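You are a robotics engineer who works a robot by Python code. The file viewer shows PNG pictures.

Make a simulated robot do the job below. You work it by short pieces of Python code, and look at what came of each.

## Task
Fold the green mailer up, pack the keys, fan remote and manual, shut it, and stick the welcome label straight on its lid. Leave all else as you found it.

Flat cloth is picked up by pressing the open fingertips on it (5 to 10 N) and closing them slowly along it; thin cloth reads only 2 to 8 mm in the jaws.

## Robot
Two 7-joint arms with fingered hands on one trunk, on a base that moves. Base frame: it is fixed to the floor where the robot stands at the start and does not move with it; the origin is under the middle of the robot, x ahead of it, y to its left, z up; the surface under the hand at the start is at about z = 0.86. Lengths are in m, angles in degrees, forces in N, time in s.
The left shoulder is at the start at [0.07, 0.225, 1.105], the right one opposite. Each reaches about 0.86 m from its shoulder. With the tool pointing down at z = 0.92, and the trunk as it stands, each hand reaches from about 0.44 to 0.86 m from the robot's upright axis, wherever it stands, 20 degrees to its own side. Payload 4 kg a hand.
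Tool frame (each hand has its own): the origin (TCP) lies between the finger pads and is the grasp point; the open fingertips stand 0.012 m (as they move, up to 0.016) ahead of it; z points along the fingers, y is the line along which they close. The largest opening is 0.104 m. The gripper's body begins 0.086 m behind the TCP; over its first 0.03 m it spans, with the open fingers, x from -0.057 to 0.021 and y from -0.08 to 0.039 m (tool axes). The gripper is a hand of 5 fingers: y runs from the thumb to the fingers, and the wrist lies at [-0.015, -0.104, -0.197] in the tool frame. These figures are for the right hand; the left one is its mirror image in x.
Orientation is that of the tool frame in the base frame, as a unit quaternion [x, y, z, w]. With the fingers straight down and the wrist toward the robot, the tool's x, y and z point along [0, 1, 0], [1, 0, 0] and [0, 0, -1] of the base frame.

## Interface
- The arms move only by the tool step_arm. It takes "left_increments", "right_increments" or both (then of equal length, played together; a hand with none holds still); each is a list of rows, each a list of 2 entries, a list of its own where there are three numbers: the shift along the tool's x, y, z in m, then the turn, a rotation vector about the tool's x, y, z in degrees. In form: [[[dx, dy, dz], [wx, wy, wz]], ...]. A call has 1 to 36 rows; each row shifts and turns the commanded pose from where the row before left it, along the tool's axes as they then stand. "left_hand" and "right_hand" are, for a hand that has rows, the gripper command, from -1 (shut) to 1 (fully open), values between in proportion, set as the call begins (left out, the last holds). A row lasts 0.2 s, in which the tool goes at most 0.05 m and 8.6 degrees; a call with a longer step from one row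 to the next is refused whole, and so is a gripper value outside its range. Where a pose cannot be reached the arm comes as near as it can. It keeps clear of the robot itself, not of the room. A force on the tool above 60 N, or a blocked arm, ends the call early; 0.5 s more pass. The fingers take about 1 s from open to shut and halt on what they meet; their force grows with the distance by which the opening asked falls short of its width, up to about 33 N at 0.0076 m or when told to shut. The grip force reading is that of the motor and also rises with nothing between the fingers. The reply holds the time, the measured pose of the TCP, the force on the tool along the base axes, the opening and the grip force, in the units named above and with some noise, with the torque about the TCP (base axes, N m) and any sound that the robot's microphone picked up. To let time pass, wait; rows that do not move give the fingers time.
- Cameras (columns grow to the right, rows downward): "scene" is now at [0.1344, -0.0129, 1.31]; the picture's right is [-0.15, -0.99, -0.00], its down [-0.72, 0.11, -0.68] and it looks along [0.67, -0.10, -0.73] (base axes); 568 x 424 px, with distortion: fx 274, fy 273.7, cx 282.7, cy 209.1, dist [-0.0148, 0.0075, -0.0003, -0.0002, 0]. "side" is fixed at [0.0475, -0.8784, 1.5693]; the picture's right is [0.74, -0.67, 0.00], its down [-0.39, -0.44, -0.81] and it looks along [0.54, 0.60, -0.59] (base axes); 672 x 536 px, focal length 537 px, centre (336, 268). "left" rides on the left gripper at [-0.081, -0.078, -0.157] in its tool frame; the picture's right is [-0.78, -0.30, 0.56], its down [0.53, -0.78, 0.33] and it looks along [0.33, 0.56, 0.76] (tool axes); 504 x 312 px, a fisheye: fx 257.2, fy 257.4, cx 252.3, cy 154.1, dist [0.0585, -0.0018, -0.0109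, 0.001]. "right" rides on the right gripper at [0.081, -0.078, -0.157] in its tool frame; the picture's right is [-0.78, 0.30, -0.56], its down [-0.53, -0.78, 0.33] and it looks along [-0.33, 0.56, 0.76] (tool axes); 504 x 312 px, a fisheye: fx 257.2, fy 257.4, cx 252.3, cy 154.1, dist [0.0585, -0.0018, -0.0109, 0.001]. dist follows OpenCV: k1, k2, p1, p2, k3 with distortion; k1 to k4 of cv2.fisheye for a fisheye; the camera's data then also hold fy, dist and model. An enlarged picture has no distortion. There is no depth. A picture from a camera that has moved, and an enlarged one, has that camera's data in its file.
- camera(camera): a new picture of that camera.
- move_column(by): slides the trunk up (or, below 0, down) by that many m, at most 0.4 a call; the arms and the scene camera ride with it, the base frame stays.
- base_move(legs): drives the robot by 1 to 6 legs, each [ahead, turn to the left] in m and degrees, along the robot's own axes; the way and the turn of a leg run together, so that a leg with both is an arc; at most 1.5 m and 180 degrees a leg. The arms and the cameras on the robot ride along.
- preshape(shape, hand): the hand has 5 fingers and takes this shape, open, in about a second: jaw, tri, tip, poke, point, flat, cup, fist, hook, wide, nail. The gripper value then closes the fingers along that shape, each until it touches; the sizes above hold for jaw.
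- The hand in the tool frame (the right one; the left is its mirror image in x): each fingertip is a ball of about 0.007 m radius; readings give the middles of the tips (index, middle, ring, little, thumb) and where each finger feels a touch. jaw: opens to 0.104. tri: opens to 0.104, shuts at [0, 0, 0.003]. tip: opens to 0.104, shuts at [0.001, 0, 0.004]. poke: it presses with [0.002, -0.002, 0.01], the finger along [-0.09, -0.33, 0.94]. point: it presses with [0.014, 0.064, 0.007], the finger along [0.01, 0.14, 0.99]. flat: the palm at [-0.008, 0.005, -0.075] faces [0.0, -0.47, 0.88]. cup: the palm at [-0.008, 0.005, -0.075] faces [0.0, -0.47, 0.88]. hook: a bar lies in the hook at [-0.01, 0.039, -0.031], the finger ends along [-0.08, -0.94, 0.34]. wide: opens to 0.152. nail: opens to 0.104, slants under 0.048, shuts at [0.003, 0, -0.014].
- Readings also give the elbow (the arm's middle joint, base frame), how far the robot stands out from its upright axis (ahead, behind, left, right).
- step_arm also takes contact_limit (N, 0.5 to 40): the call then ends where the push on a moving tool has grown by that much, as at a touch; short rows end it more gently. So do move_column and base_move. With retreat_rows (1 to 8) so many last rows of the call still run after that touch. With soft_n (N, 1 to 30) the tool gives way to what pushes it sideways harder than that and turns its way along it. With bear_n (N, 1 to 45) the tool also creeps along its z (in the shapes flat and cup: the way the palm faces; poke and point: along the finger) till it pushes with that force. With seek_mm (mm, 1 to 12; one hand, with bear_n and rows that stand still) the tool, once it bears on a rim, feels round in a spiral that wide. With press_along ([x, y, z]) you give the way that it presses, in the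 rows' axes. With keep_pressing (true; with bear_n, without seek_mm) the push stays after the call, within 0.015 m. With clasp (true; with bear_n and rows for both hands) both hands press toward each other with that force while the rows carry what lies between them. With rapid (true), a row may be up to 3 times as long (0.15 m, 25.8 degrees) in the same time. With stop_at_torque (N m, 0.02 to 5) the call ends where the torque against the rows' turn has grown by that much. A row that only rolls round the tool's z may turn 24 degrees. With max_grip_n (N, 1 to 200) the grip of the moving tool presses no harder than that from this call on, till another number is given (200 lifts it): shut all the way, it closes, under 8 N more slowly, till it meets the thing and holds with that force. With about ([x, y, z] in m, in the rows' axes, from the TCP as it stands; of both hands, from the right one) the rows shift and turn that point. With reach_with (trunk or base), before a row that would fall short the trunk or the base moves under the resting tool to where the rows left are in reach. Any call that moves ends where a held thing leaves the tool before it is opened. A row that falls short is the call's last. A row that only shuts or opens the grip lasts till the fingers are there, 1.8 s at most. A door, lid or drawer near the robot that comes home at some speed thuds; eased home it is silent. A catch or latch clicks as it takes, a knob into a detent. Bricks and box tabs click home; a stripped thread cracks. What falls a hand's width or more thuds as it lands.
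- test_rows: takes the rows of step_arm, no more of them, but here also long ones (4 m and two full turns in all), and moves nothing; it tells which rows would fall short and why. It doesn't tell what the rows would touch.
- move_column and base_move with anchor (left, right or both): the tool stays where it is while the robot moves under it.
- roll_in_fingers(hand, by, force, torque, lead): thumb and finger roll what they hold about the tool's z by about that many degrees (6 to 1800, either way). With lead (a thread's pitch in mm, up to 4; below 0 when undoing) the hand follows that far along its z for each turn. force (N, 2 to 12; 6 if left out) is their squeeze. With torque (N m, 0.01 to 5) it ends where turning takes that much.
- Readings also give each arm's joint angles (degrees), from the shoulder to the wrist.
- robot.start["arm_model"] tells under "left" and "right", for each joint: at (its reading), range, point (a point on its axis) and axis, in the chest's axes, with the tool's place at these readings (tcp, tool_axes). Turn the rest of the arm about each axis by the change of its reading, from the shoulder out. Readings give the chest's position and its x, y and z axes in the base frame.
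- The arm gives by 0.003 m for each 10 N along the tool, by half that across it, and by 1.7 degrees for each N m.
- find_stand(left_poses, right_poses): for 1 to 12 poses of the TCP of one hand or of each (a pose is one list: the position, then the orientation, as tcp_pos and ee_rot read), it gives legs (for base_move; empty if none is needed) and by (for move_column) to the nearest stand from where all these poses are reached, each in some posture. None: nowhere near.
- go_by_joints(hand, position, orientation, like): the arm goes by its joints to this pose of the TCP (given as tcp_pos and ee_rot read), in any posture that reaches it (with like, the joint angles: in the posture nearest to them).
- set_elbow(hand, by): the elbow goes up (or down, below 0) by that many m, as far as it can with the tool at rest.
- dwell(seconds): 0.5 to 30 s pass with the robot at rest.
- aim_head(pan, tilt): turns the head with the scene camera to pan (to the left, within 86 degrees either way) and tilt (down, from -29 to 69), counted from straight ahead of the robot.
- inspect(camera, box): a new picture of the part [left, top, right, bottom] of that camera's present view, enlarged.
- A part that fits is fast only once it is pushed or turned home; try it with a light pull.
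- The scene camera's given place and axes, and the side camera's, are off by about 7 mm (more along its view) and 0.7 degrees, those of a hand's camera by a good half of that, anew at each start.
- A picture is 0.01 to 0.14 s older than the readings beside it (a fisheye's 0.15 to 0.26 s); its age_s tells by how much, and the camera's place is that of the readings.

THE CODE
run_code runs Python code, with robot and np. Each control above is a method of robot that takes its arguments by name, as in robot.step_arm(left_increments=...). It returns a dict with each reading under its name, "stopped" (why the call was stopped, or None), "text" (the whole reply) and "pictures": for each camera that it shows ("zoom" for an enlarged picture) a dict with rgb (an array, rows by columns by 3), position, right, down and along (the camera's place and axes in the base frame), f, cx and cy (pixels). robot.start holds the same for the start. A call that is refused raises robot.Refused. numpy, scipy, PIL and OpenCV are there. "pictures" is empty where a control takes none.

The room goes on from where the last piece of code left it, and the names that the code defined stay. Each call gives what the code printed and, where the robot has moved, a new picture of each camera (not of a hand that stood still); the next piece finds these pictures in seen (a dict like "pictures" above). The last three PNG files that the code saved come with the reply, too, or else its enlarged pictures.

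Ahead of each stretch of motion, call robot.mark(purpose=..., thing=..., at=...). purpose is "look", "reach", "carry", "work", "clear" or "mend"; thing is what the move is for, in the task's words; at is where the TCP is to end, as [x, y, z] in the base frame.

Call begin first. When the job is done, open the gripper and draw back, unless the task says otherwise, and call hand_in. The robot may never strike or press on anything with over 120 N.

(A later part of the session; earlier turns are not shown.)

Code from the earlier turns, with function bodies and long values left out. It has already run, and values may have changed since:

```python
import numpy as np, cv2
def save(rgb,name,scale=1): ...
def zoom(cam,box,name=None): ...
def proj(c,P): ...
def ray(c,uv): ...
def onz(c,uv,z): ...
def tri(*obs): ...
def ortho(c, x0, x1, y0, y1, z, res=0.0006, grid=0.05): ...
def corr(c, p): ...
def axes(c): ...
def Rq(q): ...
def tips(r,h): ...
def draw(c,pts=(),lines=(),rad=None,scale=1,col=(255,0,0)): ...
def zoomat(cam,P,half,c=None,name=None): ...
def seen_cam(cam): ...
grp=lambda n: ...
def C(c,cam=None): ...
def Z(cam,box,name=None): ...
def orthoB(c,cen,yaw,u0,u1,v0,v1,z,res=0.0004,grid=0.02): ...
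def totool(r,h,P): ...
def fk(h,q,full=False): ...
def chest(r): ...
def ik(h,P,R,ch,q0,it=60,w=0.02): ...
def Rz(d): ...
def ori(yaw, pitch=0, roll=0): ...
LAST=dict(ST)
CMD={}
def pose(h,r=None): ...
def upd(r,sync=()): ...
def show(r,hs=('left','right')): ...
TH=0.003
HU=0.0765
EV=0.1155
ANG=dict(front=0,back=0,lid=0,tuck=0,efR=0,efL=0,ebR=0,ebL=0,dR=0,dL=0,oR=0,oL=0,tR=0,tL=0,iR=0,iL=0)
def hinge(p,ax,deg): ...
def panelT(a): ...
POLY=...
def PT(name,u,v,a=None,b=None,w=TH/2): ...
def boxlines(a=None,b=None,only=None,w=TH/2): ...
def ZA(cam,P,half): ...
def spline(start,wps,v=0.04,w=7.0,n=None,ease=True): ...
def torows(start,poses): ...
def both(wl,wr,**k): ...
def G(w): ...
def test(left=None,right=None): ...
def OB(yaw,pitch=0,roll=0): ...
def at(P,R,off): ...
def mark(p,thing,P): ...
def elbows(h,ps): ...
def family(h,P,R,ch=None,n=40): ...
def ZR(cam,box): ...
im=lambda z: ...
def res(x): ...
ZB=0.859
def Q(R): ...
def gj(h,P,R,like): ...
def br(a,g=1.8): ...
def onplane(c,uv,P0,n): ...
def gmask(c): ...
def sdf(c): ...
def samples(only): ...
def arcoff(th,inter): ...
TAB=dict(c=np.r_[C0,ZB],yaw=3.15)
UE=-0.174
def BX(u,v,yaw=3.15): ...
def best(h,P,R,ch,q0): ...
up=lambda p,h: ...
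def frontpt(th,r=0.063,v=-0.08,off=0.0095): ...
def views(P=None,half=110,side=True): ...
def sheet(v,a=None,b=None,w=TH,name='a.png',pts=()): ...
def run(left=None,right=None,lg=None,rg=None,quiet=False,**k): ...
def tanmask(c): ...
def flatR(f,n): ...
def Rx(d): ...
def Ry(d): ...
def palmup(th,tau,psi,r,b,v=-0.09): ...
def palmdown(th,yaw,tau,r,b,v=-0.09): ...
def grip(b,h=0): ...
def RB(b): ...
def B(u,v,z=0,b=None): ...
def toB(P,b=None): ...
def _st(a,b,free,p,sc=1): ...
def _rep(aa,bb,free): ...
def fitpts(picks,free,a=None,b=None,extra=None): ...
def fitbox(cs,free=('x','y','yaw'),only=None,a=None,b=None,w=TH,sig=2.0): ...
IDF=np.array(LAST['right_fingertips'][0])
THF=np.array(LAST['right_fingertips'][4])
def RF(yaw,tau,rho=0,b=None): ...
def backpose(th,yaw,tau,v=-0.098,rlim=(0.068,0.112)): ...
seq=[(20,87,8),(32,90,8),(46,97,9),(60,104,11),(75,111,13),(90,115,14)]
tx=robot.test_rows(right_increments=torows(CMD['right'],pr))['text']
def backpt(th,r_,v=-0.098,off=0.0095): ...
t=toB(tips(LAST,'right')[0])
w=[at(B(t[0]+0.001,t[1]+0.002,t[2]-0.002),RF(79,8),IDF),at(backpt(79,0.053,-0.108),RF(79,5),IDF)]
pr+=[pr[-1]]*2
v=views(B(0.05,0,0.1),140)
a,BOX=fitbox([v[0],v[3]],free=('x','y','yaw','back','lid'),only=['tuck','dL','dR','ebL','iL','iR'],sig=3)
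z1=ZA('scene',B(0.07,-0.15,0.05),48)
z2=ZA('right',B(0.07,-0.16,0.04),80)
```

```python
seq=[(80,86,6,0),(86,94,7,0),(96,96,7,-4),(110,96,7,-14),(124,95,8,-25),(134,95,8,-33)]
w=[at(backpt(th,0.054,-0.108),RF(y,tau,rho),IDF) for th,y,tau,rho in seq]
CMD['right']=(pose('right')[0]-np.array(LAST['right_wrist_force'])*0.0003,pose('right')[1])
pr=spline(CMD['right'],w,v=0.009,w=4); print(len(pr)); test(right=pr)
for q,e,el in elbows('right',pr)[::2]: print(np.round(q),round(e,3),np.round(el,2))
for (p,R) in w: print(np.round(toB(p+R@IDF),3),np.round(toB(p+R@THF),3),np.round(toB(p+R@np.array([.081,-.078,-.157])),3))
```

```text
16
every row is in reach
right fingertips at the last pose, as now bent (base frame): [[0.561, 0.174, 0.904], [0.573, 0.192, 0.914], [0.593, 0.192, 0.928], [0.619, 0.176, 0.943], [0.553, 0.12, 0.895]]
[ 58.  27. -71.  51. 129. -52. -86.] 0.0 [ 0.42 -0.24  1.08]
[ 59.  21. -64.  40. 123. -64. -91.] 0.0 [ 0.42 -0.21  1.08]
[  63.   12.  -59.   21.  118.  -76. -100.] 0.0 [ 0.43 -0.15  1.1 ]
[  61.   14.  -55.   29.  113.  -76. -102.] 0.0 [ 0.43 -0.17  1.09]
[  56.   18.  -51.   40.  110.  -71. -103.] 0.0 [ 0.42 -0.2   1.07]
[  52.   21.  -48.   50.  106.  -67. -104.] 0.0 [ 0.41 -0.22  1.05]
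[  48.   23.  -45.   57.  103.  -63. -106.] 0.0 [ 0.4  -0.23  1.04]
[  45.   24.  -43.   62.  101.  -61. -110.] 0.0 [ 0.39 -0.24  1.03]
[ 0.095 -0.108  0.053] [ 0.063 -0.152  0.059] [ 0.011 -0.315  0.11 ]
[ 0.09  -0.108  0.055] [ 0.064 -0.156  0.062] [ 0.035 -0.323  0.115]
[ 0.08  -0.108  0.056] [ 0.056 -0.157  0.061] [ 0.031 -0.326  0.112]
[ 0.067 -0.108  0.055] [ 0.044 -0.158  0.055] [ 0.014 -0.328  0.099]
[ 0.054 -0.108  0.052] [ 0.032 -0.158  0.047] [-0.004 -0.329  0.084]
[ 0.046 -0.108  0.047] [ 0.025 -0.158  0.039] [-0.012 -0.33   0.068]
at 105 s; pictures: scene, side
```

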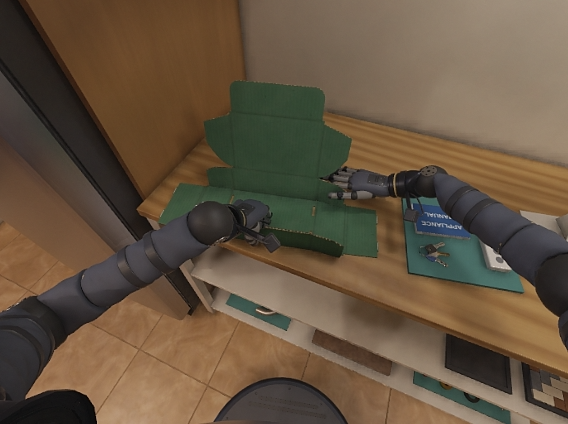

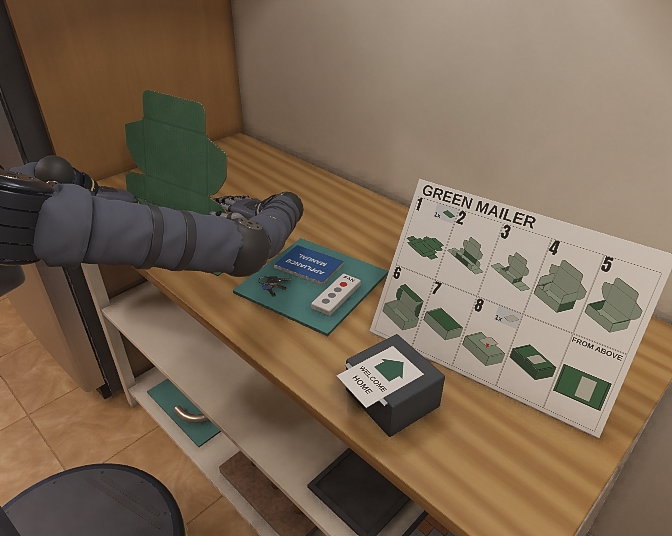

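```python
mark('work','green mailer',w[-1][0])
pr=spline(CMD['right'],w[:4],v=0.009,w=4); pr+=[pr[-1]]*2
r=run(right=pr,contact_limit=9); print(LAST['left_wrist_force'],LAST.get('left_touch'))
v=views(B(0.03,0,0.1),140); ANG.update(back=110,ebR=-2)
a,BOX=fitbox([v[0],v[3]],free=('x','y','yaw','back','lid'),only=['tuck','dL','dR','ebL','iL','iR'],sig=3)
sheet(v,a); print(np.round(toB(tips(LAST,'right')),4))
z2=ZA('right',B(0.06,-0.16,0.03),80); save(br(draw(z2,lines=boxlines(a),scale=1.2)),'c.png')
```

```text
right err mm [1.2 0.5 0.9] deg 0.5 box [ 0.104  -0.1858  0.0035]
t 107.9 stopped: None
   right_tcp_pos: [0.6359, 0.1147, 0.8625]
   right_ee_rot: [-0.21, 0.954, 0.199, 0.081]
   right_wrist_force: [3.2, 0.6, 0.7]
   right_mean force: [3.55, 0.38, -0.42]
   right_moment: [-0.08, 0.17, -0.33]
   right_gripper_width: 0.0961
   right_grasp_force: 0.0
   right_fingertips: [[0.0119, 0.0961, -0.0245], [-0.01, 0.1064, -0.0204], [-0.0331, 0.0984, -0.0234], [-0.055, 0.0752, -0.0354], [0.0367, 0.058, -0.0464]]
   right_touch: [[0.0166, 0.0972, -0.0252], -, -, -, [0.0236, 0.0309, -0.0585]]
   right_joint angles: [63.0, 23.0, -75.3, 43.5, 132.6, -62.0, -107.6]
   right_elbow: [0.4371, -0.2145, 1.0952]
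   right joints allow a turn about the tool's z of: [80.0, -20.0]
[-2.7, 2.8, 30.6] [[-0.0087, 0.0299, 0.0119], [0.0089, 0.0208, 0.0109], None, None, [-0.0022, -0.0216, 0.009]]
fit {'back': 109.6, 'lid': -4.3} [0.4907 0.2675 0.859 ] {'yaw': 14.49} inliers 0.74
[[ 0.0665 -0.1073  0.0561]
 [ 0.0861 -0.0934  0.0612]
 [ 0.1095 -0.0989  0.0666]
 [ 0.1334 -0.1218  0.0747]
 [ 0.0469 -0.1538  0.0569]]
at 108 s; pictures: scene, right, side, a.png, c.png
```

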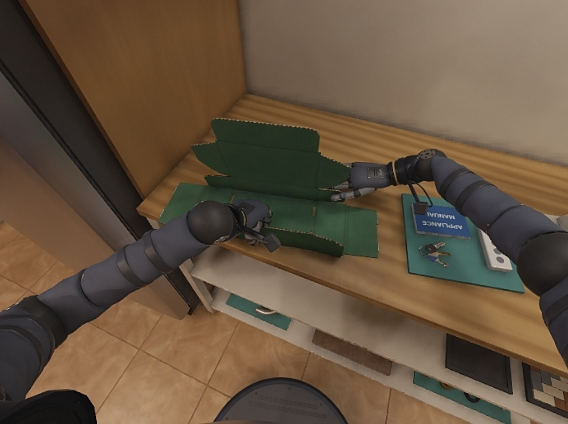

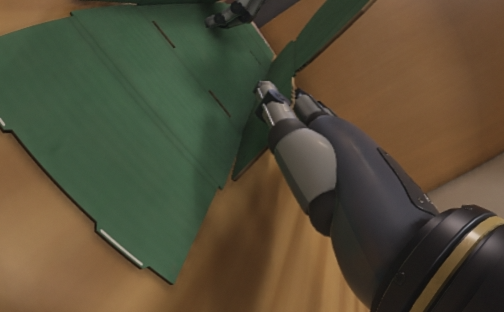

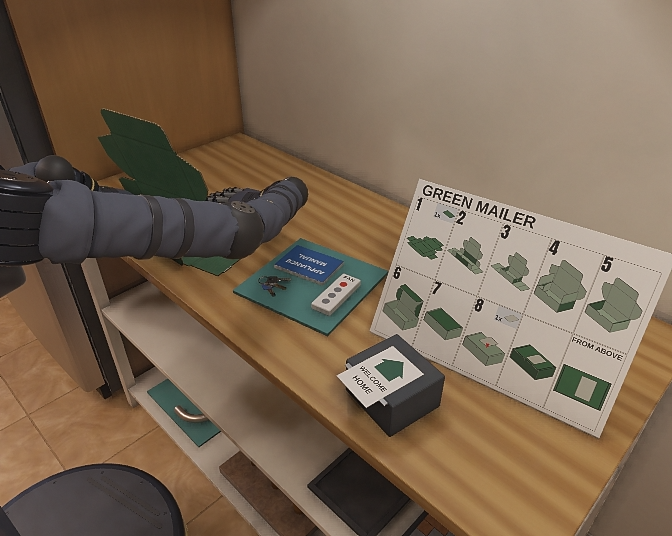

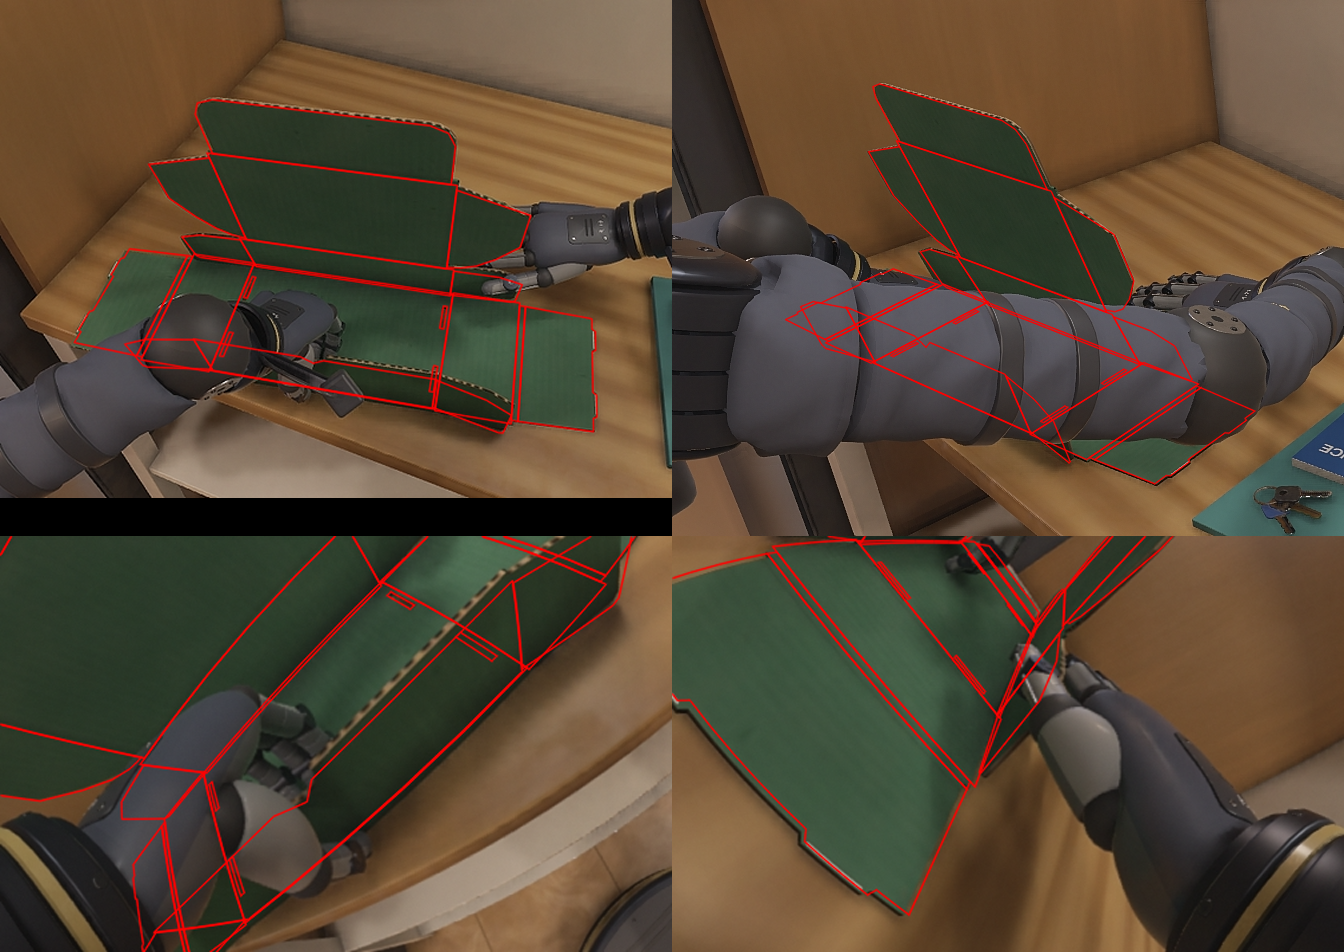

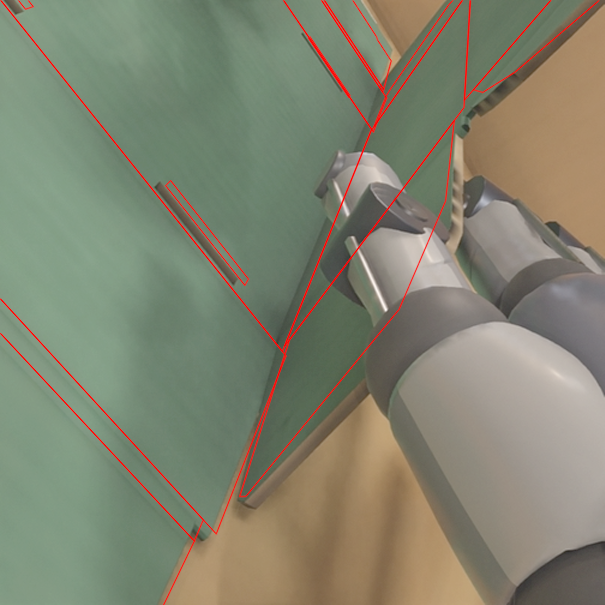

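```python
seq=[(124,95,8,-25),(135,95,8,-33),(145,95,9,-40)]
w=[at(backpt(th,0.054,-0.108),RF(y,tau,rho),IDF) for th,y,tau,rho in seq]
pr=spline(CMD['right'],w,v=0.007,w=4); pr+=[pr[-1]]*3
r=run(right=pr,contact_limit=8); print(LAST['left_wrist_force'],LAST.get('left_touch'))
v=views(B(0.0,0,0.08),140); ANG.update(back=140,lid=-12,ebR=-8)
a,BOX=fitbox([v[0],v[3]],free=('x','y','yaw','back','lid'),only=['tuck','dL','dR','ebL','iL','iR'],sig=3)
sheet(v,a); t=toB(tips(LAST,'right')); print(np.round(t,4))
du_,dz_=t[0][0]-HU,t[0][2]-TH/2; print('angle from index',np.degrees(np.arctan2(dz_,du_)+np.arcsin(0.0095/np.hypot(du_,dz_))))
```

```text
right err mm [1.1 0.9 3.2] deg 0.8 box [ 0.0978 -0.1827  0.0115]
t 110.8 stopped: None
   right_tcp_pos: [0.6311, 0.115, 0.8705]
   right_ee_rot: [-0.26, 0.896, 0.214, 0.291]
   right_wrist_force: [5.4, -0.1, 4.5]
   right_mean force: [2.94, 1.49, 4.4]
   right_moment: [0.24, 0.47, -0.33]
   right_gripper_width: 0.0002
   right_grasp_force: 0.0
   right_fingertips: [[0.011, 0.0959, -0.0255], [-0.01, 0.1064, -0.0204], [-0.0331, 0.0984, -0.0234], [-0.055, 0.0752, -0.0354], [0.0367, 0.058, -0.0464]]
   right_touch: [[0.0164, 0.098, -0.0236], -, -, -, [0.0204, 0.0243, -0.0663]]
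   right_joint angles: [55.1, 33.6, -70.7, 66.9, 127.6, -42.8, -123.6]
   right_elbow: [0.4103, -0.2794, 1.0757]
   right joints allow a turn about the tool's z of: [200.0, -220.0]
[-1.3, 3.6, 29.4] [[-0.009, 0.03, 0.0117], [0.0087, 0.0205, 0.0109], None, None, [-0.0024, -0.0214, 0.0088]]
fit {'back': 139.7, 'lid': -3.7} [0.499  0.2688 0.859 ] {'yaw': 12.88} inliers 0.51
[[ 0.0344 -0.1074  0.0456]
 [ 0.0487 -0.0922  0.0576]
 [ 0.0677 -0.0964  0.0725]
 [ 0.0874 -0.1182  0.0899]
 [ 0.0194 -0.1545  0.0361]]
angle from index 142.60510419146894
at 111 s; pictures: scene, right, side, a.png
```

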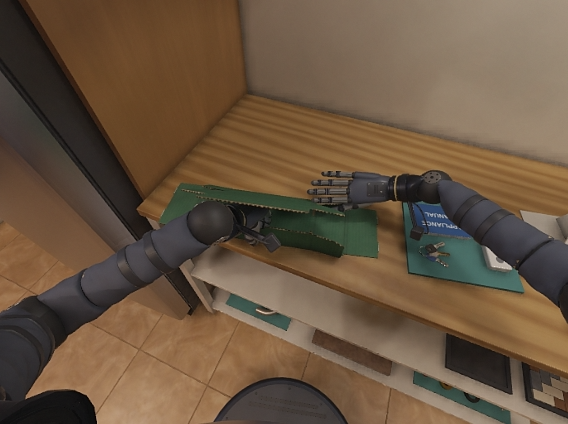

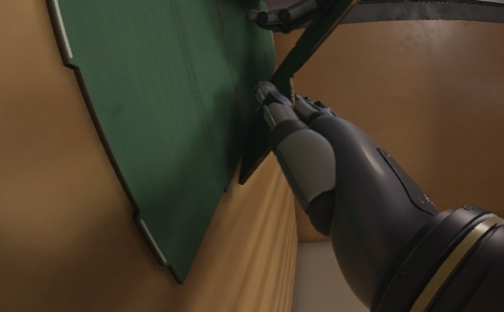

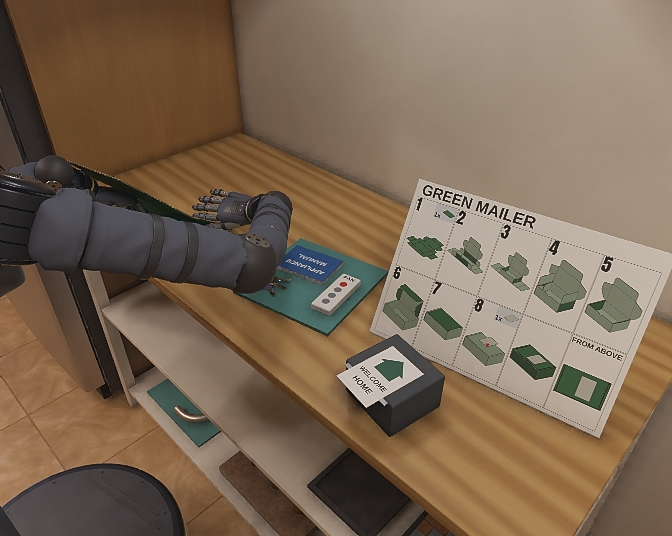

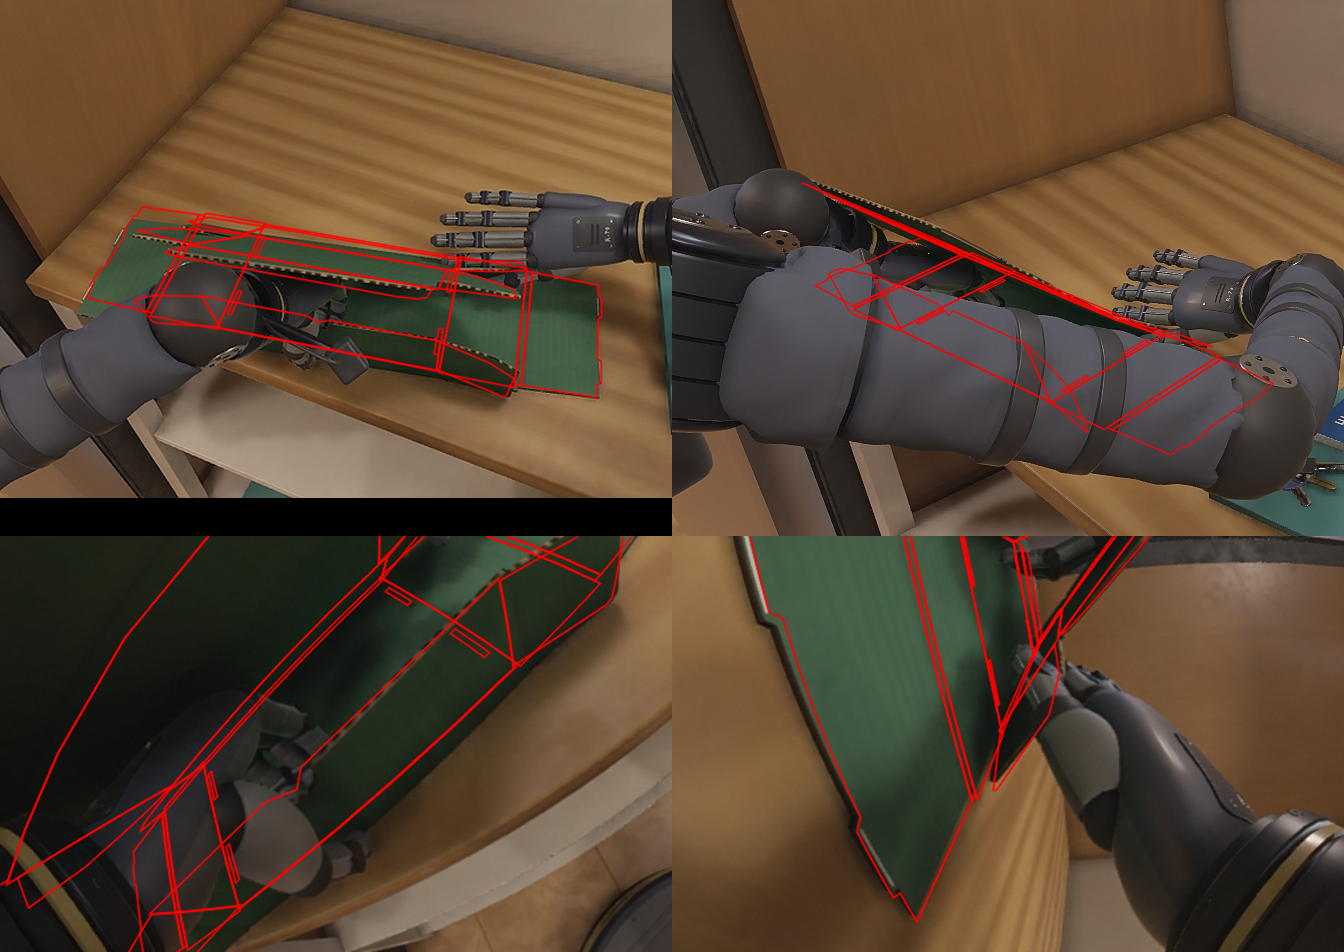

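```python
BOX=dict(c=np.array([0.4907,0.2675,ZB]),yaw=14.49)
pr=spline(CMD['right'],[at(backpt(150,0.054,-0.108),RF(95,9,-43),IDF)],n=3,ease=False); pr+=[pr[-1]]*2
r=run(right=pr,contact_limit=6)
def idxang():
    t=toB(tips(LAST,'right')[0]); du_,dz_=t[0]-HU,t[2]-TH/2; return np.degrees(np.arctan2(dz_,du_)+np.arcsin(0.0095/np.hypot(du_,dz_)))
print(idxang())
r=upd(robot.dwell(seconds=1.0)); print(r['right_mean force'])
r=upd(robot.dwell(seconds=1.0)); print(r['right_mean force'],idxang())
seq=[(130,95,8,-30),(110,95,7,-14),(92,93,7,-2),(78,90,7,0)]
w=[at(backpt(th,0.054,-0.109),RF(y,tau,rho),IDF) for th,y,tau,rho in seq]
pr=spline(CMD['right'],w,v=0.012,w=6); pr+=[pr[-1]]*3
r=run(right=pr); print(idxang())
v=views(B(0.03,0,0.1),140); ANG.update(back=78,lid=-5,ebR=0)
a,BOX=fitbox([v[0],v[3]],free=('x','y','yaw','back','lid','tuck'),only=['tuck','dL','dR','ebL','iL','iR'],sig=3)
sheet(v,a)
```

```text
right err mm [2.5 1.1 4.5] deg 1.3 box [ 0.0981 -0.1822  0.0121]
t 112.1 stopped: None
   right_tcp_pos: [0.6313, 0.1156, 0.8711]
   right_ee_rot: [-0.263, 0.886, 0.218, 0.312]
   right_wrist_force: [6.2, 1.6, 7.1]
   right_mean force: [5.93, 0.89, 7.02]
   right_moment: [0.35, 0.8, -0.43]
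   right_gripper_width: 0.096
   right_grasp_force: 0.0
   right_fingertips: [[0.011, 0.0954, -0.026], [-0.01, 0.1064, -0.0204], [-0.0331, 0.0984, -0.0234], [-0.055, 0.0752, -0.0354], [0.0395, 0.0574, -0.047]]
   right_touch: [[0.0152, 0.1012, -0.0237], -, -, -, -]
   right_joint angles: [53.7, 34.1, -69.4, 68.2, 127.3, -41.4, -126.3]
   right_elbow: [0.4102, -0.2827, 1.0714]
   right joints allow a turn about the tool's z of: [170.0, -220.0]
141.29832769339455
[6.47, 0.9, 7.28]
[6.13, 1.21, 8.21] 141.2137120516868
right err mm [ 0.1  0.9 -0.9] deg 0.5 box [ 0.1088 -0.19   -0.0062]
t 117.8 stopped: None
   right_tcp_pos: [0.6436, 0.1108, 0.8528]
   right_ee_rot: [-0.126, 0.976, 0.178, -0.023]
   right_wrist_force: [-0.6, -0.6, 1.2]
   right_mean force: [0.48, 0.09, 0.47]
   right_moment: [0.01, 0.03, 0.0]
   right_gripper_width: 0.0961
   right_grasp_force: 0.0
   right_fingertips: [[0.0129, 0.0965, -0.025], [-0.01, 0.1064, -0.0204], [-0.0331, 0.0984, -0.0234], [-0.055, 0.0752, -0.0354], [0.0424, 0.0567, -0.0476]]
   right_touch: [[0.019, 0.0551, -0.0618], -, -, -, [0.0212, 0.0218, -0.0671]]
   right_joint angles: [64.7, 16.1, -75.2, 27.9, 133.6, -68.8, -98.2]
   right_elbow: [0.4373, -0.1748, 1.1008]
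   right joints allow a turn about the tool's z of: [50.0, 0.0]
79.25228013793065
fit {'back': 86.8, 'lid': -5.9, 'tuck': 4.4} [0.4906 0.2677 0.859 ] {'yaw': 14.31} inliers 0.76
at 118 s; pictures: scene, right, side, a.png
```

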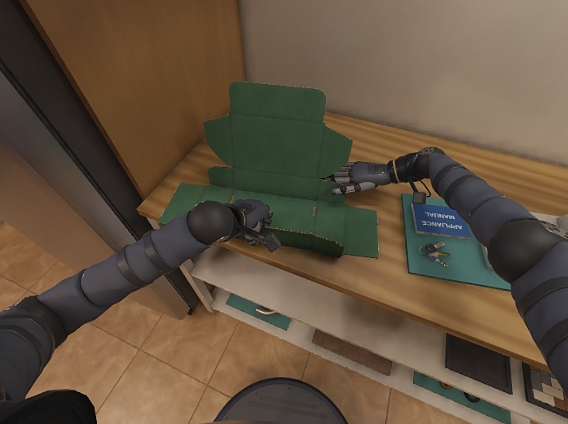

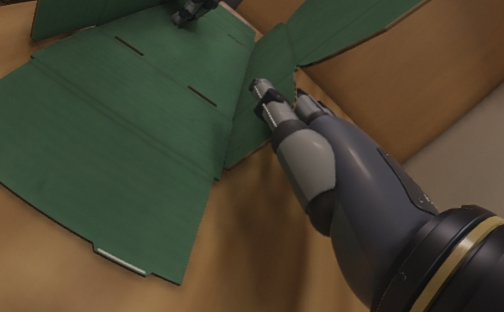

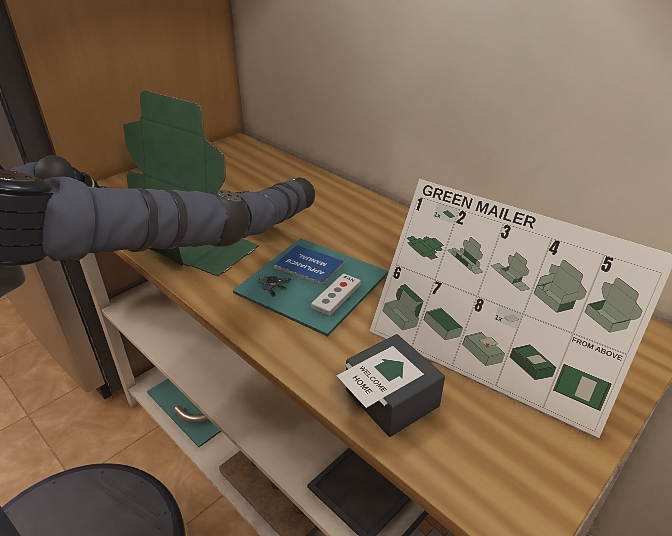

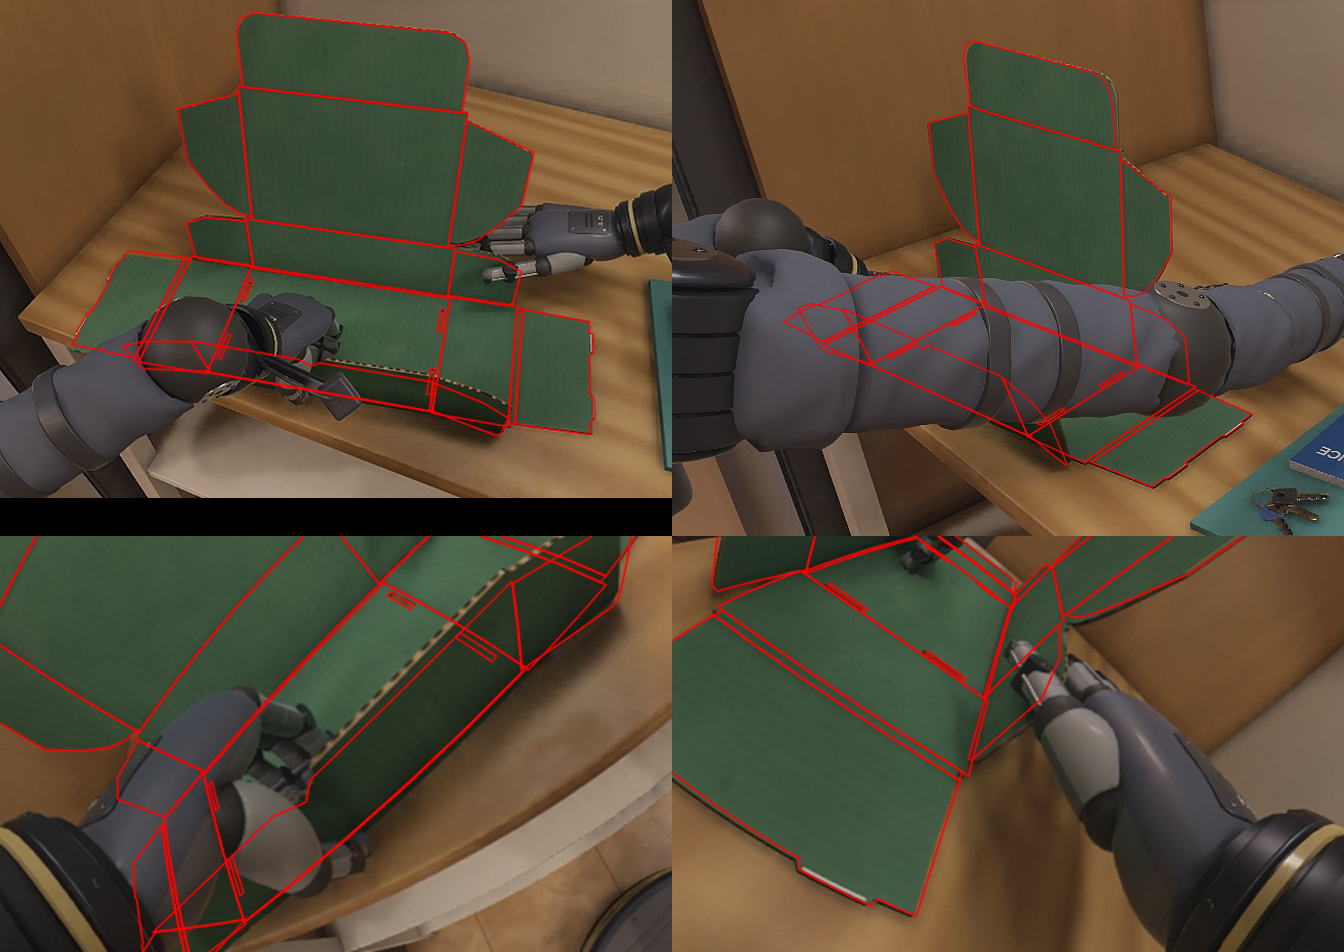

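```python
from matplotlib.path import Path as MPath
def seg(a,b,r0,r1=None,n=6,nm=''):
    r1=r0 if r1 is None else r1; return [(np.array(a)+(np.array(b)-np.array(a))*t,r0+(r1-r0)*t,nm) for t in np.linspace(0,1,n)]
MCP=np.array([[.011,.029,-.074],[-.007,.033,-.072],[-.025,.030,-.074],[-.042,.022,-.078]])
def handpts(h,T=None,shape='jaw'):
    T=np.array(LAST[h+'_fingertips'] if T is None else T,float).copy(); m=np.array([-1,1,1.]) if h=='left' else np.ones(3); T*=m; S=[]
    for i,nm in enumerate(('idx','mid','ring','lit')):
        L=[.084,.089,.084,.068][i]; d=T[i]-MCP[i]; D=np.linalg.norm(d); o=np.cross(d,[1,0,0]); o/=np.linalg.norm(o)
        sag=0 if shape=='flat' else 0.55*np.sqrt(max(L*L-D*D,0))*0.85; pip=MCP[i]+d*0.58+o*sag
        S+=seg(T[i],pip,.008,.009,5,nm)+seg(pip,MCP[i],.009,.0105,5,nm+'P')
    if shape=='flat': tm=np.array([.033,.008,-.075]); tc=np.array([.02,-.03,-.10]); ip=(T[4]*.58+tm*.42)
    else:
        tc=np.array([.007,-.0275,-.090]); k=np.clip((T[4][1]+.06)/.052,0,1); tm=np.array([.006,-.0444+.008*k,-.047]); ip=np.array([.003,-.054+.026*k,-.016])
        if shape=='nail' and T[4][2]<-.008: tm=np.array([.005,-.047,-.05]); ip=T[4]+[0,-.023,-.006]
    S+=seg(T[4],ip,.008,.010,4,'th')+seg(ip,tm,.009,.011,4,'thP')+seg(tm*.7+tc*.3,tc,.017,.014,3,'thM')
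    for x in(.008,-.015,-.042): S+=seg([x,.02,-.084],[x*.7-.004,-.035,-.115],.014,.02,4,'palm')
    S+=seg([-.015,-.058,-.135],[-.015,-.104,-.197],.038,.048,3,'wrist')+[(np.array([.081,-.085,-.168]),.027,'cam')]
    return np.array([s[0] for s in S])*m,np.array([s[1] for s in S]),[s[2] for s in S]
def pdist(poly,Q):
    pl=np.array(poly); ins=MPath(pl).contains_points(Q[:,:2]); a=pl; b=np.roll(pl,-1,0); d=b-a
    t=np.clip(((Q[:,None,:2]-a)*d).sum(-1)/(d*d).sum(-1),0,1); e=np.linalg.norm(Q[:,None,:2]-(a+t[...,None]*d),axis=-1).min(1); e[ins]=0
    return np.hypot(e,np.maximum(abs(Q[:,2]-TH/2)-TH/2,0))
def clear(H,P,R,a=None,b=None,thr=0.006,skip=()):
    X,rad,nm=H; W=P+X@R.T; Q=toB(W,b); T=panelT(a or ANG); out={}
    for n,pl in POLY.items():
        if n in skip: continue
        Ti=np.linalg.inv(T[n]); d=pdist(pl,Q@Ti[:3,:3].T+Ti[:3,3])-rad; i=d.argmin()
        if d[i]<thr: out[n]=(nm[i],round(float(d[i])*1000,1))
    d=W[:,2]-ZB-rad+np.where(toB(W,TAB)[:,0]<UE-rad,1,0); i=d.argmin()
    if d[i]<thr: out['table']=(nm[i],round(float(d[i])*1000,1))
    return out
ANG.update(back=81,lid=-1,tuck=0,ebR=-2,front=86)
HF=handpts('right',shape='flat'); MDF=np.array(LAST['right_fingertips'][1])
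def earpose(n,eps,wall,r_,h_,R,off=0.0098,ref=None):
    a=dict(ANG); a[n]=eps; a['back' if n[1]=='b' else 'front']=wall; s=1 if n[2]=='L' else -1; su=1 if n[1]=='b' else -1
    return at(PT(n,su*(HU+h_),s*(EV+r_),a,w=TH/2-off),R,MDF if ref is None else ref),a
for eps,wall,y,rho in[(0,81,80,70),(20,89,80,72),(45,91,80,75),(70,89,78,78),(95,81,74,80),(118,75,70,82),(138,70,66,84)]:
    (p,R),a=earpose('ebR',eps,wall,0.050,0.034,RF(y,33,rho)); print(eps,np.round(toB(p+R@MDF),3),clear(HF,p,R,a))
for eps,wall,y,rho in[(-12,86,95,85),(15,88,95,85),(45,90,95,85),(70,88,95,88),(95,86,98,90),(118,83,102,92),(138,81,106,95)]:
    (p,R),a=earpose('efR',eps,wall,0.050,0.036,RF(y,33,rho)); a['ebR']=76; print(eps,np.round(toB(p+R@MDF),3),clear(HF,p,R,a))
```

```text
Traceback (most recent call last):
  File "code69", line 1, in <module>
    from matplotlib.path import Path as MPath
ModuleNotFoundError: No module named 'matplotlib'
at 118 s; pictures: none, as the robot has not moved
```

```python
def seg(a,b,r0,r1=None,n=6,nm=''):
    r1=r0 if r1 is None else r1; return [(np.array(a)+(np.array(b)-np.array(a))*t,r0+(r1-r0)*t,nm) for t in np.linspace(0,1,n)]
MCP=np.array([[.011,.029,-.074],[-.007,.033,-.072],[-.025,.030,-.074],[-.042,.022,-.078]])
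def handpts(h,T=None,shape='jaw'):
    T=np.array(LAST[h+'_fingertips'] if T is None else T,float).copy(); m=np.array([-1,1,1.]) if h=='left' else np.ones(3); T*=m; S=[]
    for i,nm in enumerate(('idx','mid','ring','lit')):
        L=[.084,.089,.084,.068][i]; d=T[i]-MCP[i]; D=np.linalg.norm(d); o=np.cross(d,[1,0,0]); o/=np.linalg.norm(o)
        sag=0 if shape=='flat' else 0.55*np.sqrt(max(L*L-D*D,0))*0.85; pip=MCP[i]+d*0.58+o*sag
        S+=seg(T[i],pip,.008,.009,5,nm)+seg(pip,MCP[i],.009,.0105,5,nm+'P')
    if shape=='flat': tm=np.array([.033,.008,-.075]); tc=np.array([.02,-.03,-.10]); ip=(T[4]*.58+tm*.42)
    else:
        tc=np.array([.007,-.0275,-.090]); k=np.clip((T[4][1]+.06)/.052,0,1); tm=np.array([.006,-.0444+.008*k,-.047]); ip=np.array([.003,-.054+.026*k,-.016])
        if shape=='nail' and T[4][2]<-.008: tm=np.array([.005,-.047,-.05]); ip=T[4]+[0,-.023,-.006]
    S+=seg(T[4],ip,.008,.010,4,'th')+seg(ip,tm,.009,.011,4,'thP')+seg(tm*.7+tc*.3,tc,.017,.014,3,'thM')
    for x in(.008,-.015,-.042): S+=seg([x,.02,-.084],[x*.7-.004,-.035,-.115],.014,.02,4,'palm')
    S+=seg([-.015,-.058,-.135],[-.015,-.104,-.197],.038,.048,3,'wrist')+[(np.array([.081,-.085,-.168]),.027,'cam')]
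    return np.array([s[0] for s in S])*m,np.array([s[1] for s in S]),[s[2] for s in S]
def pdist(poly,Q):
    a=np.array(poly); b=np.roll(a,-1,0); d=b-a; x,y=Q[:,None,0],Q[:,None,1]
    ins=(((a[:,1]>y)!=(b[:,1]>y))&(x<a[:,0]+(y-a[:,1])*d[:,0]/np.where(d[:,1]==0,1e-12,d[:,1]))).sum(1)%2==1
    t=np.clip(((Q[:,None,:2]-a)*d).sum(-1)/(d*d).sum(-1),0,1); e=np.linalg.norm(Q[:,None,:2]-(a+t[...,None]*d),axis=-1).min(1); e[ins]=0
    return np.hypot(e,np.maximum(abs(Q[:,2]-TH/2)-TH/2,0))
def clear(H,P,R,a=None,b=None,thr=0.006,skip=()):
    X,rad,nm=H; W=P+X@R.T; Q=toB(W,b); T=panelT(a or ANG); out={}
    for n,pl in POLY.items():
        if n in skip: continue
        Ti=np.linalg.inv(T[n]); d=pdist(pl,Q@Ti[:3,:3].T+Ti[:3,3])-rad; i=d.argmin()
        if d[i]<thr: out[n]=(nm[i],round(float(d[i])*1000,1))
    d=W[:,2]-ZB-rad+np.where(toB(W,TAB)[:,0]<UE-rad,1,0); i=d.argmin()
    if d[i]<thr: out['table']=(nm[i],round(float(d[i])*1000,1))
    return out
ANG.update(back=81,lid=-1,tuck=0,ebR=-2,front=86)
HF=handpts('right',shape='flat'); MDF=np.array(LAST['right_fingertips'][1])
def earpose(n,eps,wall,r_,h_,R,off=0.0098,ref=None):
    a=dict(ANG); a[n]=eps; a['back' if n[1]=='b' else 'front']=wall; s=1 if n[2]=='L' else -1; su=1 if n[1]=='b' else -1
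    return at(PT(n,su*(HU+h_),s*(EV+r_),a,w=TH/2-off),R,MDF if ref is None else ref),a
for eps,wall,y,rho in[(0,81,80,70),(20,89,80,72),(45,91,80,75),(70,89,78,78),(95,81,74,80),(118,75,70,82),(138,70,66,84)]:
    (p,R),a=earpose('ebR',eps,wall,0.050,0.034,RF(y,33,rho)); print(eps,np.round(toB(p+R@MDF),3),clear(HF,p,R,a))
for eps,wall,y,rho in[(-12,86,95,85),(15,88,95,85),(45,90,95,85),(70,88,95,88),(95,86,98,90),(118,83,102,92),(138,81,106,95)]:
    (p,R),a=earpose('efR',eps,wall,0.050,0.036,RF(y,33,rho)); a['ebR']=76; print(eps,np.round(toB(p+R@MDF),3),clear(HF,p,R,a))
```

```text
0 [ 0.091 -0.166  0.034] {'ebR': ('idx', -7.8)}
20 [ 0.069 -0.166  0.036] {'ebR': ('idx', -8.0)}
45 [ 0.047 -0.158  0.035] {'ebR': ('idx', -6.4)}
70 [ 0.033 -0.142  0.036] {'ebR': ('idx', -5.2)}
95 [ 0.032 -0.121  0.043] {'ebR': ('idx', -3.3)}
118 [ 0.038 -0.101  0.047] {'ebR': ('mid', 0.3)}
138 [ 0.05  -0.085  0.047] {'ebR': ('mid', 0.3)}
-12 [-0.099 -0.162  0.036] {'efR': ('mid', -8.7)}
15 [-0.074 -0.166  0.038] {'efR': ('mid', -0.3)}
45 [-0.048 -0.158  0.037] {'efR': ('idx', 0.2)}
70 [-0.034 -0.142  0.039] {'efR': ('idx', -2.4)}
95 [-0.028 -0.121  0.041] {'efR': ('idx', -2.8)}
118 [-0.033 -0.101  0.043] {'efR': ('idx', -1.4)}
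138 [-0.042 -0.085  0.043] {'efR': ('mid', 0.3)}
at 118 s; pictures: none, as the robot has not moved
```

```python
def earfit(H,n,eps,wall,r_,h_,R,ref):
    for off in np.arange(0.0098,0.035,0.0005):
        (p,R),a=earpose(n,eps,wall,r_,h_,R,off,ref)
        c=clear(H,p,R,a,thr=0.02)
        if c.get(n,('',9))[1]>=-0.2: break
    return (p,R),a,c
t=toB(tips(LAST,'right')[0]); CMD['right']=pose('right')
w=[at(B(t[0]+0.001,-0.158,t[2]+0.001),RF(88,10,0),IDF),at(B(t[0]+0.004,-0.168,0.058),RF(84,24,35),IDF)]
for eps,wall,y,rho in[(0,81,82,70),(20,88,80,72),(45,91,80,75),(70,89,78,78),(95,82,74,80),(118,76,70,82),(136,72,66,84)]:
    g,a,c=earfit(HF,'ebR',eps,wall,0.050,0.030,RF(y,33,rho),MDF); w.append(g); print(eps,np.round(toB(g[0]+g[1]@MDF),3),{k:v for k,v in c.items() if v[1]<8})
pr=spline(CMD['right'],w,v=0.018,w=7.5); print(len(pr)); test(right=pr)
for p,R in pr[:14]: print(clear(HF,p,R))
```

```text
0 [ 0.104 -0.166  0.028] {'ebR': ('idx', 0.0), 'table': ('lit', 2.5)}
20 [ 0.078 -0.169  0.031] {'ebR': ('idx', 0.0), 'oR': ('ring', 6.6), 'iR': ('lit', 5.5), 'table': ('lit', 6.0)}
45 [ 0.052 -0.162  0.031] {'ebR': ('idx', 0.1), 'oR': ('ring', 5.7), 'iR': ('lit', 2.1), 'table': ('lit', 5.1)}
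70 [ 0.035 -0.147  0.032] {'ebR': ('idx', -0.2), 'oR': ('lit', 4.5), 'tR': ('lit', 2.9), 'iR': ('lit', 2.9), 'table': ('lit', 5.9)}
95 [ 0.03  -0.124  0.038] {'ebR': ('idx', 0.2)}
118 [ 0.036 -0.101  0.042] {'ebR': ('mid', 0.3)}
136 [ 0.046 -0.086  0.043] {'ebR': ('mid', 0.3)}
28
every row is in reach
right fingertips at the last pose, as now bent (base frame): [[0.554, 0.197, 0.926], [0.556, 0.194, 0.902], [0.555, 0.174, 0.887], [0.551, 0.14, 0.883], [0.549, 0.175, 0.976]]
{'back': ('idx', 2.7), 'ebR': ('idxP', -1.7)}
{'ebR': ('idxP', -1.5)}
{'ebR': ('idx', -2.0)}
{'ebR': ('idx', -2.8)}
{'ebR': ('idx', 1.4)}
{'ebR': ('idx', 4.0)}
{'ebR': ('idx', 4.9)}
{'ebR': ('idx', 3.7)}
{'ebR': ('idx', 2.1)}
{'ebR': ('idx', 1.0)}
{'ebR': ('idx', 1.8)}
{'ebR': ('idx', 3.4)}
{'ebR': ('idx', 4.8)}
{'ebR': ('idx', 5.1)}
at 118 s; pictures: scene, side
```

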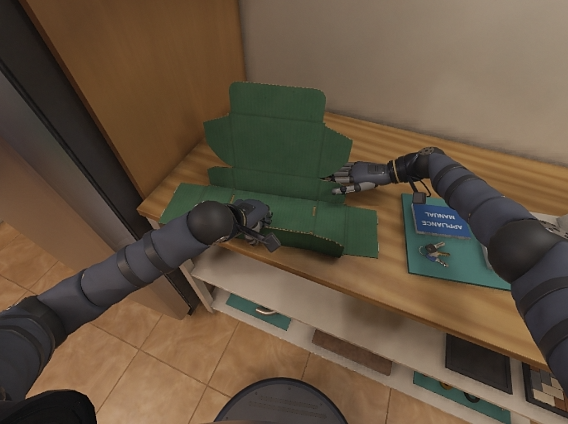

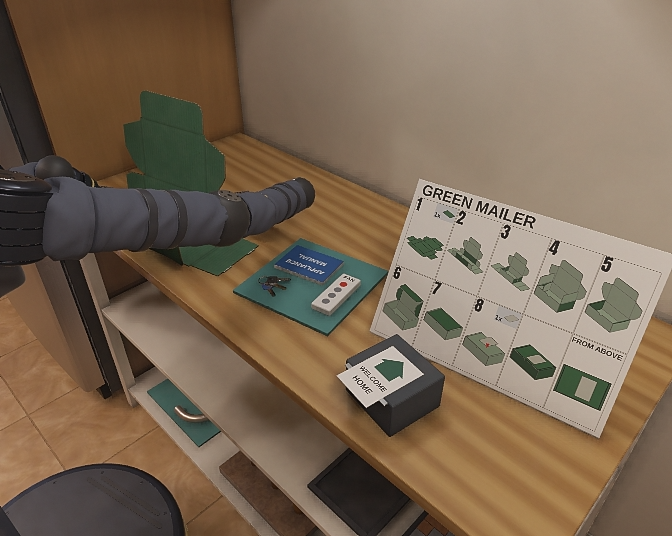

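```python
w=w[:2]
for eps,wall,y,rho,h_ in[(0,81,82,70,.034),(20,88,80,72,.034),(45,91,80,75,.034),(70,89,78,78,.034),(95,82,74,80,.031)]:
    g,a,c=earfit(HF,'ebR',eps,wall,0.050,h_,RF(y,33,rho),MDF); w.append(g)
pr=spline(CMD['right'],w,v=0.016,w=7.5); pr+=[pr[-1]]*1
mark('work','green mailer',w[-1][0])
r=run(right=pr)
ANG.update(ebR=95,back=82)
v=views(B(0.03,-0.05,0.06),110); sheet(v)
```

```text
right err mm [-0.2 -2.  -1.2] deg 0.3 box [-0.0563 -0.1762  0.0823]
t 123.5 stopped: None
   right_tcp_pos: [0.4796, 0.083, 0.9413]
   right_ee_rot: [0.339, 0.76, -0.022, -0.554]
   right_wrist_force: [0.7, -0.3, 0.6]
   right_moment: [-0.01, -0.03, -0.1]
   right_gripper_width: 0.0961
   right_grasp_force: 0.1
   right_fingertips: [[0.0116, 0.0981, -0.0277], [-0.01, 0.1064, -0.0204], [-0.0331, 0.0984, -0.0234], [-0.055, 0.0752, -0.0354], [0.0403, 0.0553, -0.0469]]
   right_touch: [[0.0175, 0.1061, -0.0276], -, -, -, -]
   right_joint angles: [71.0, 41.3, -93.3, 79.9, 139.4, -55.1, 7.4]
   right_elbow: [0.4317, -0.3124, 1.1446]
   right joints allow a turn about the tool's z of: [120.0, -80.0]
at 124 s; pictures: scene, right, side, a.png
```

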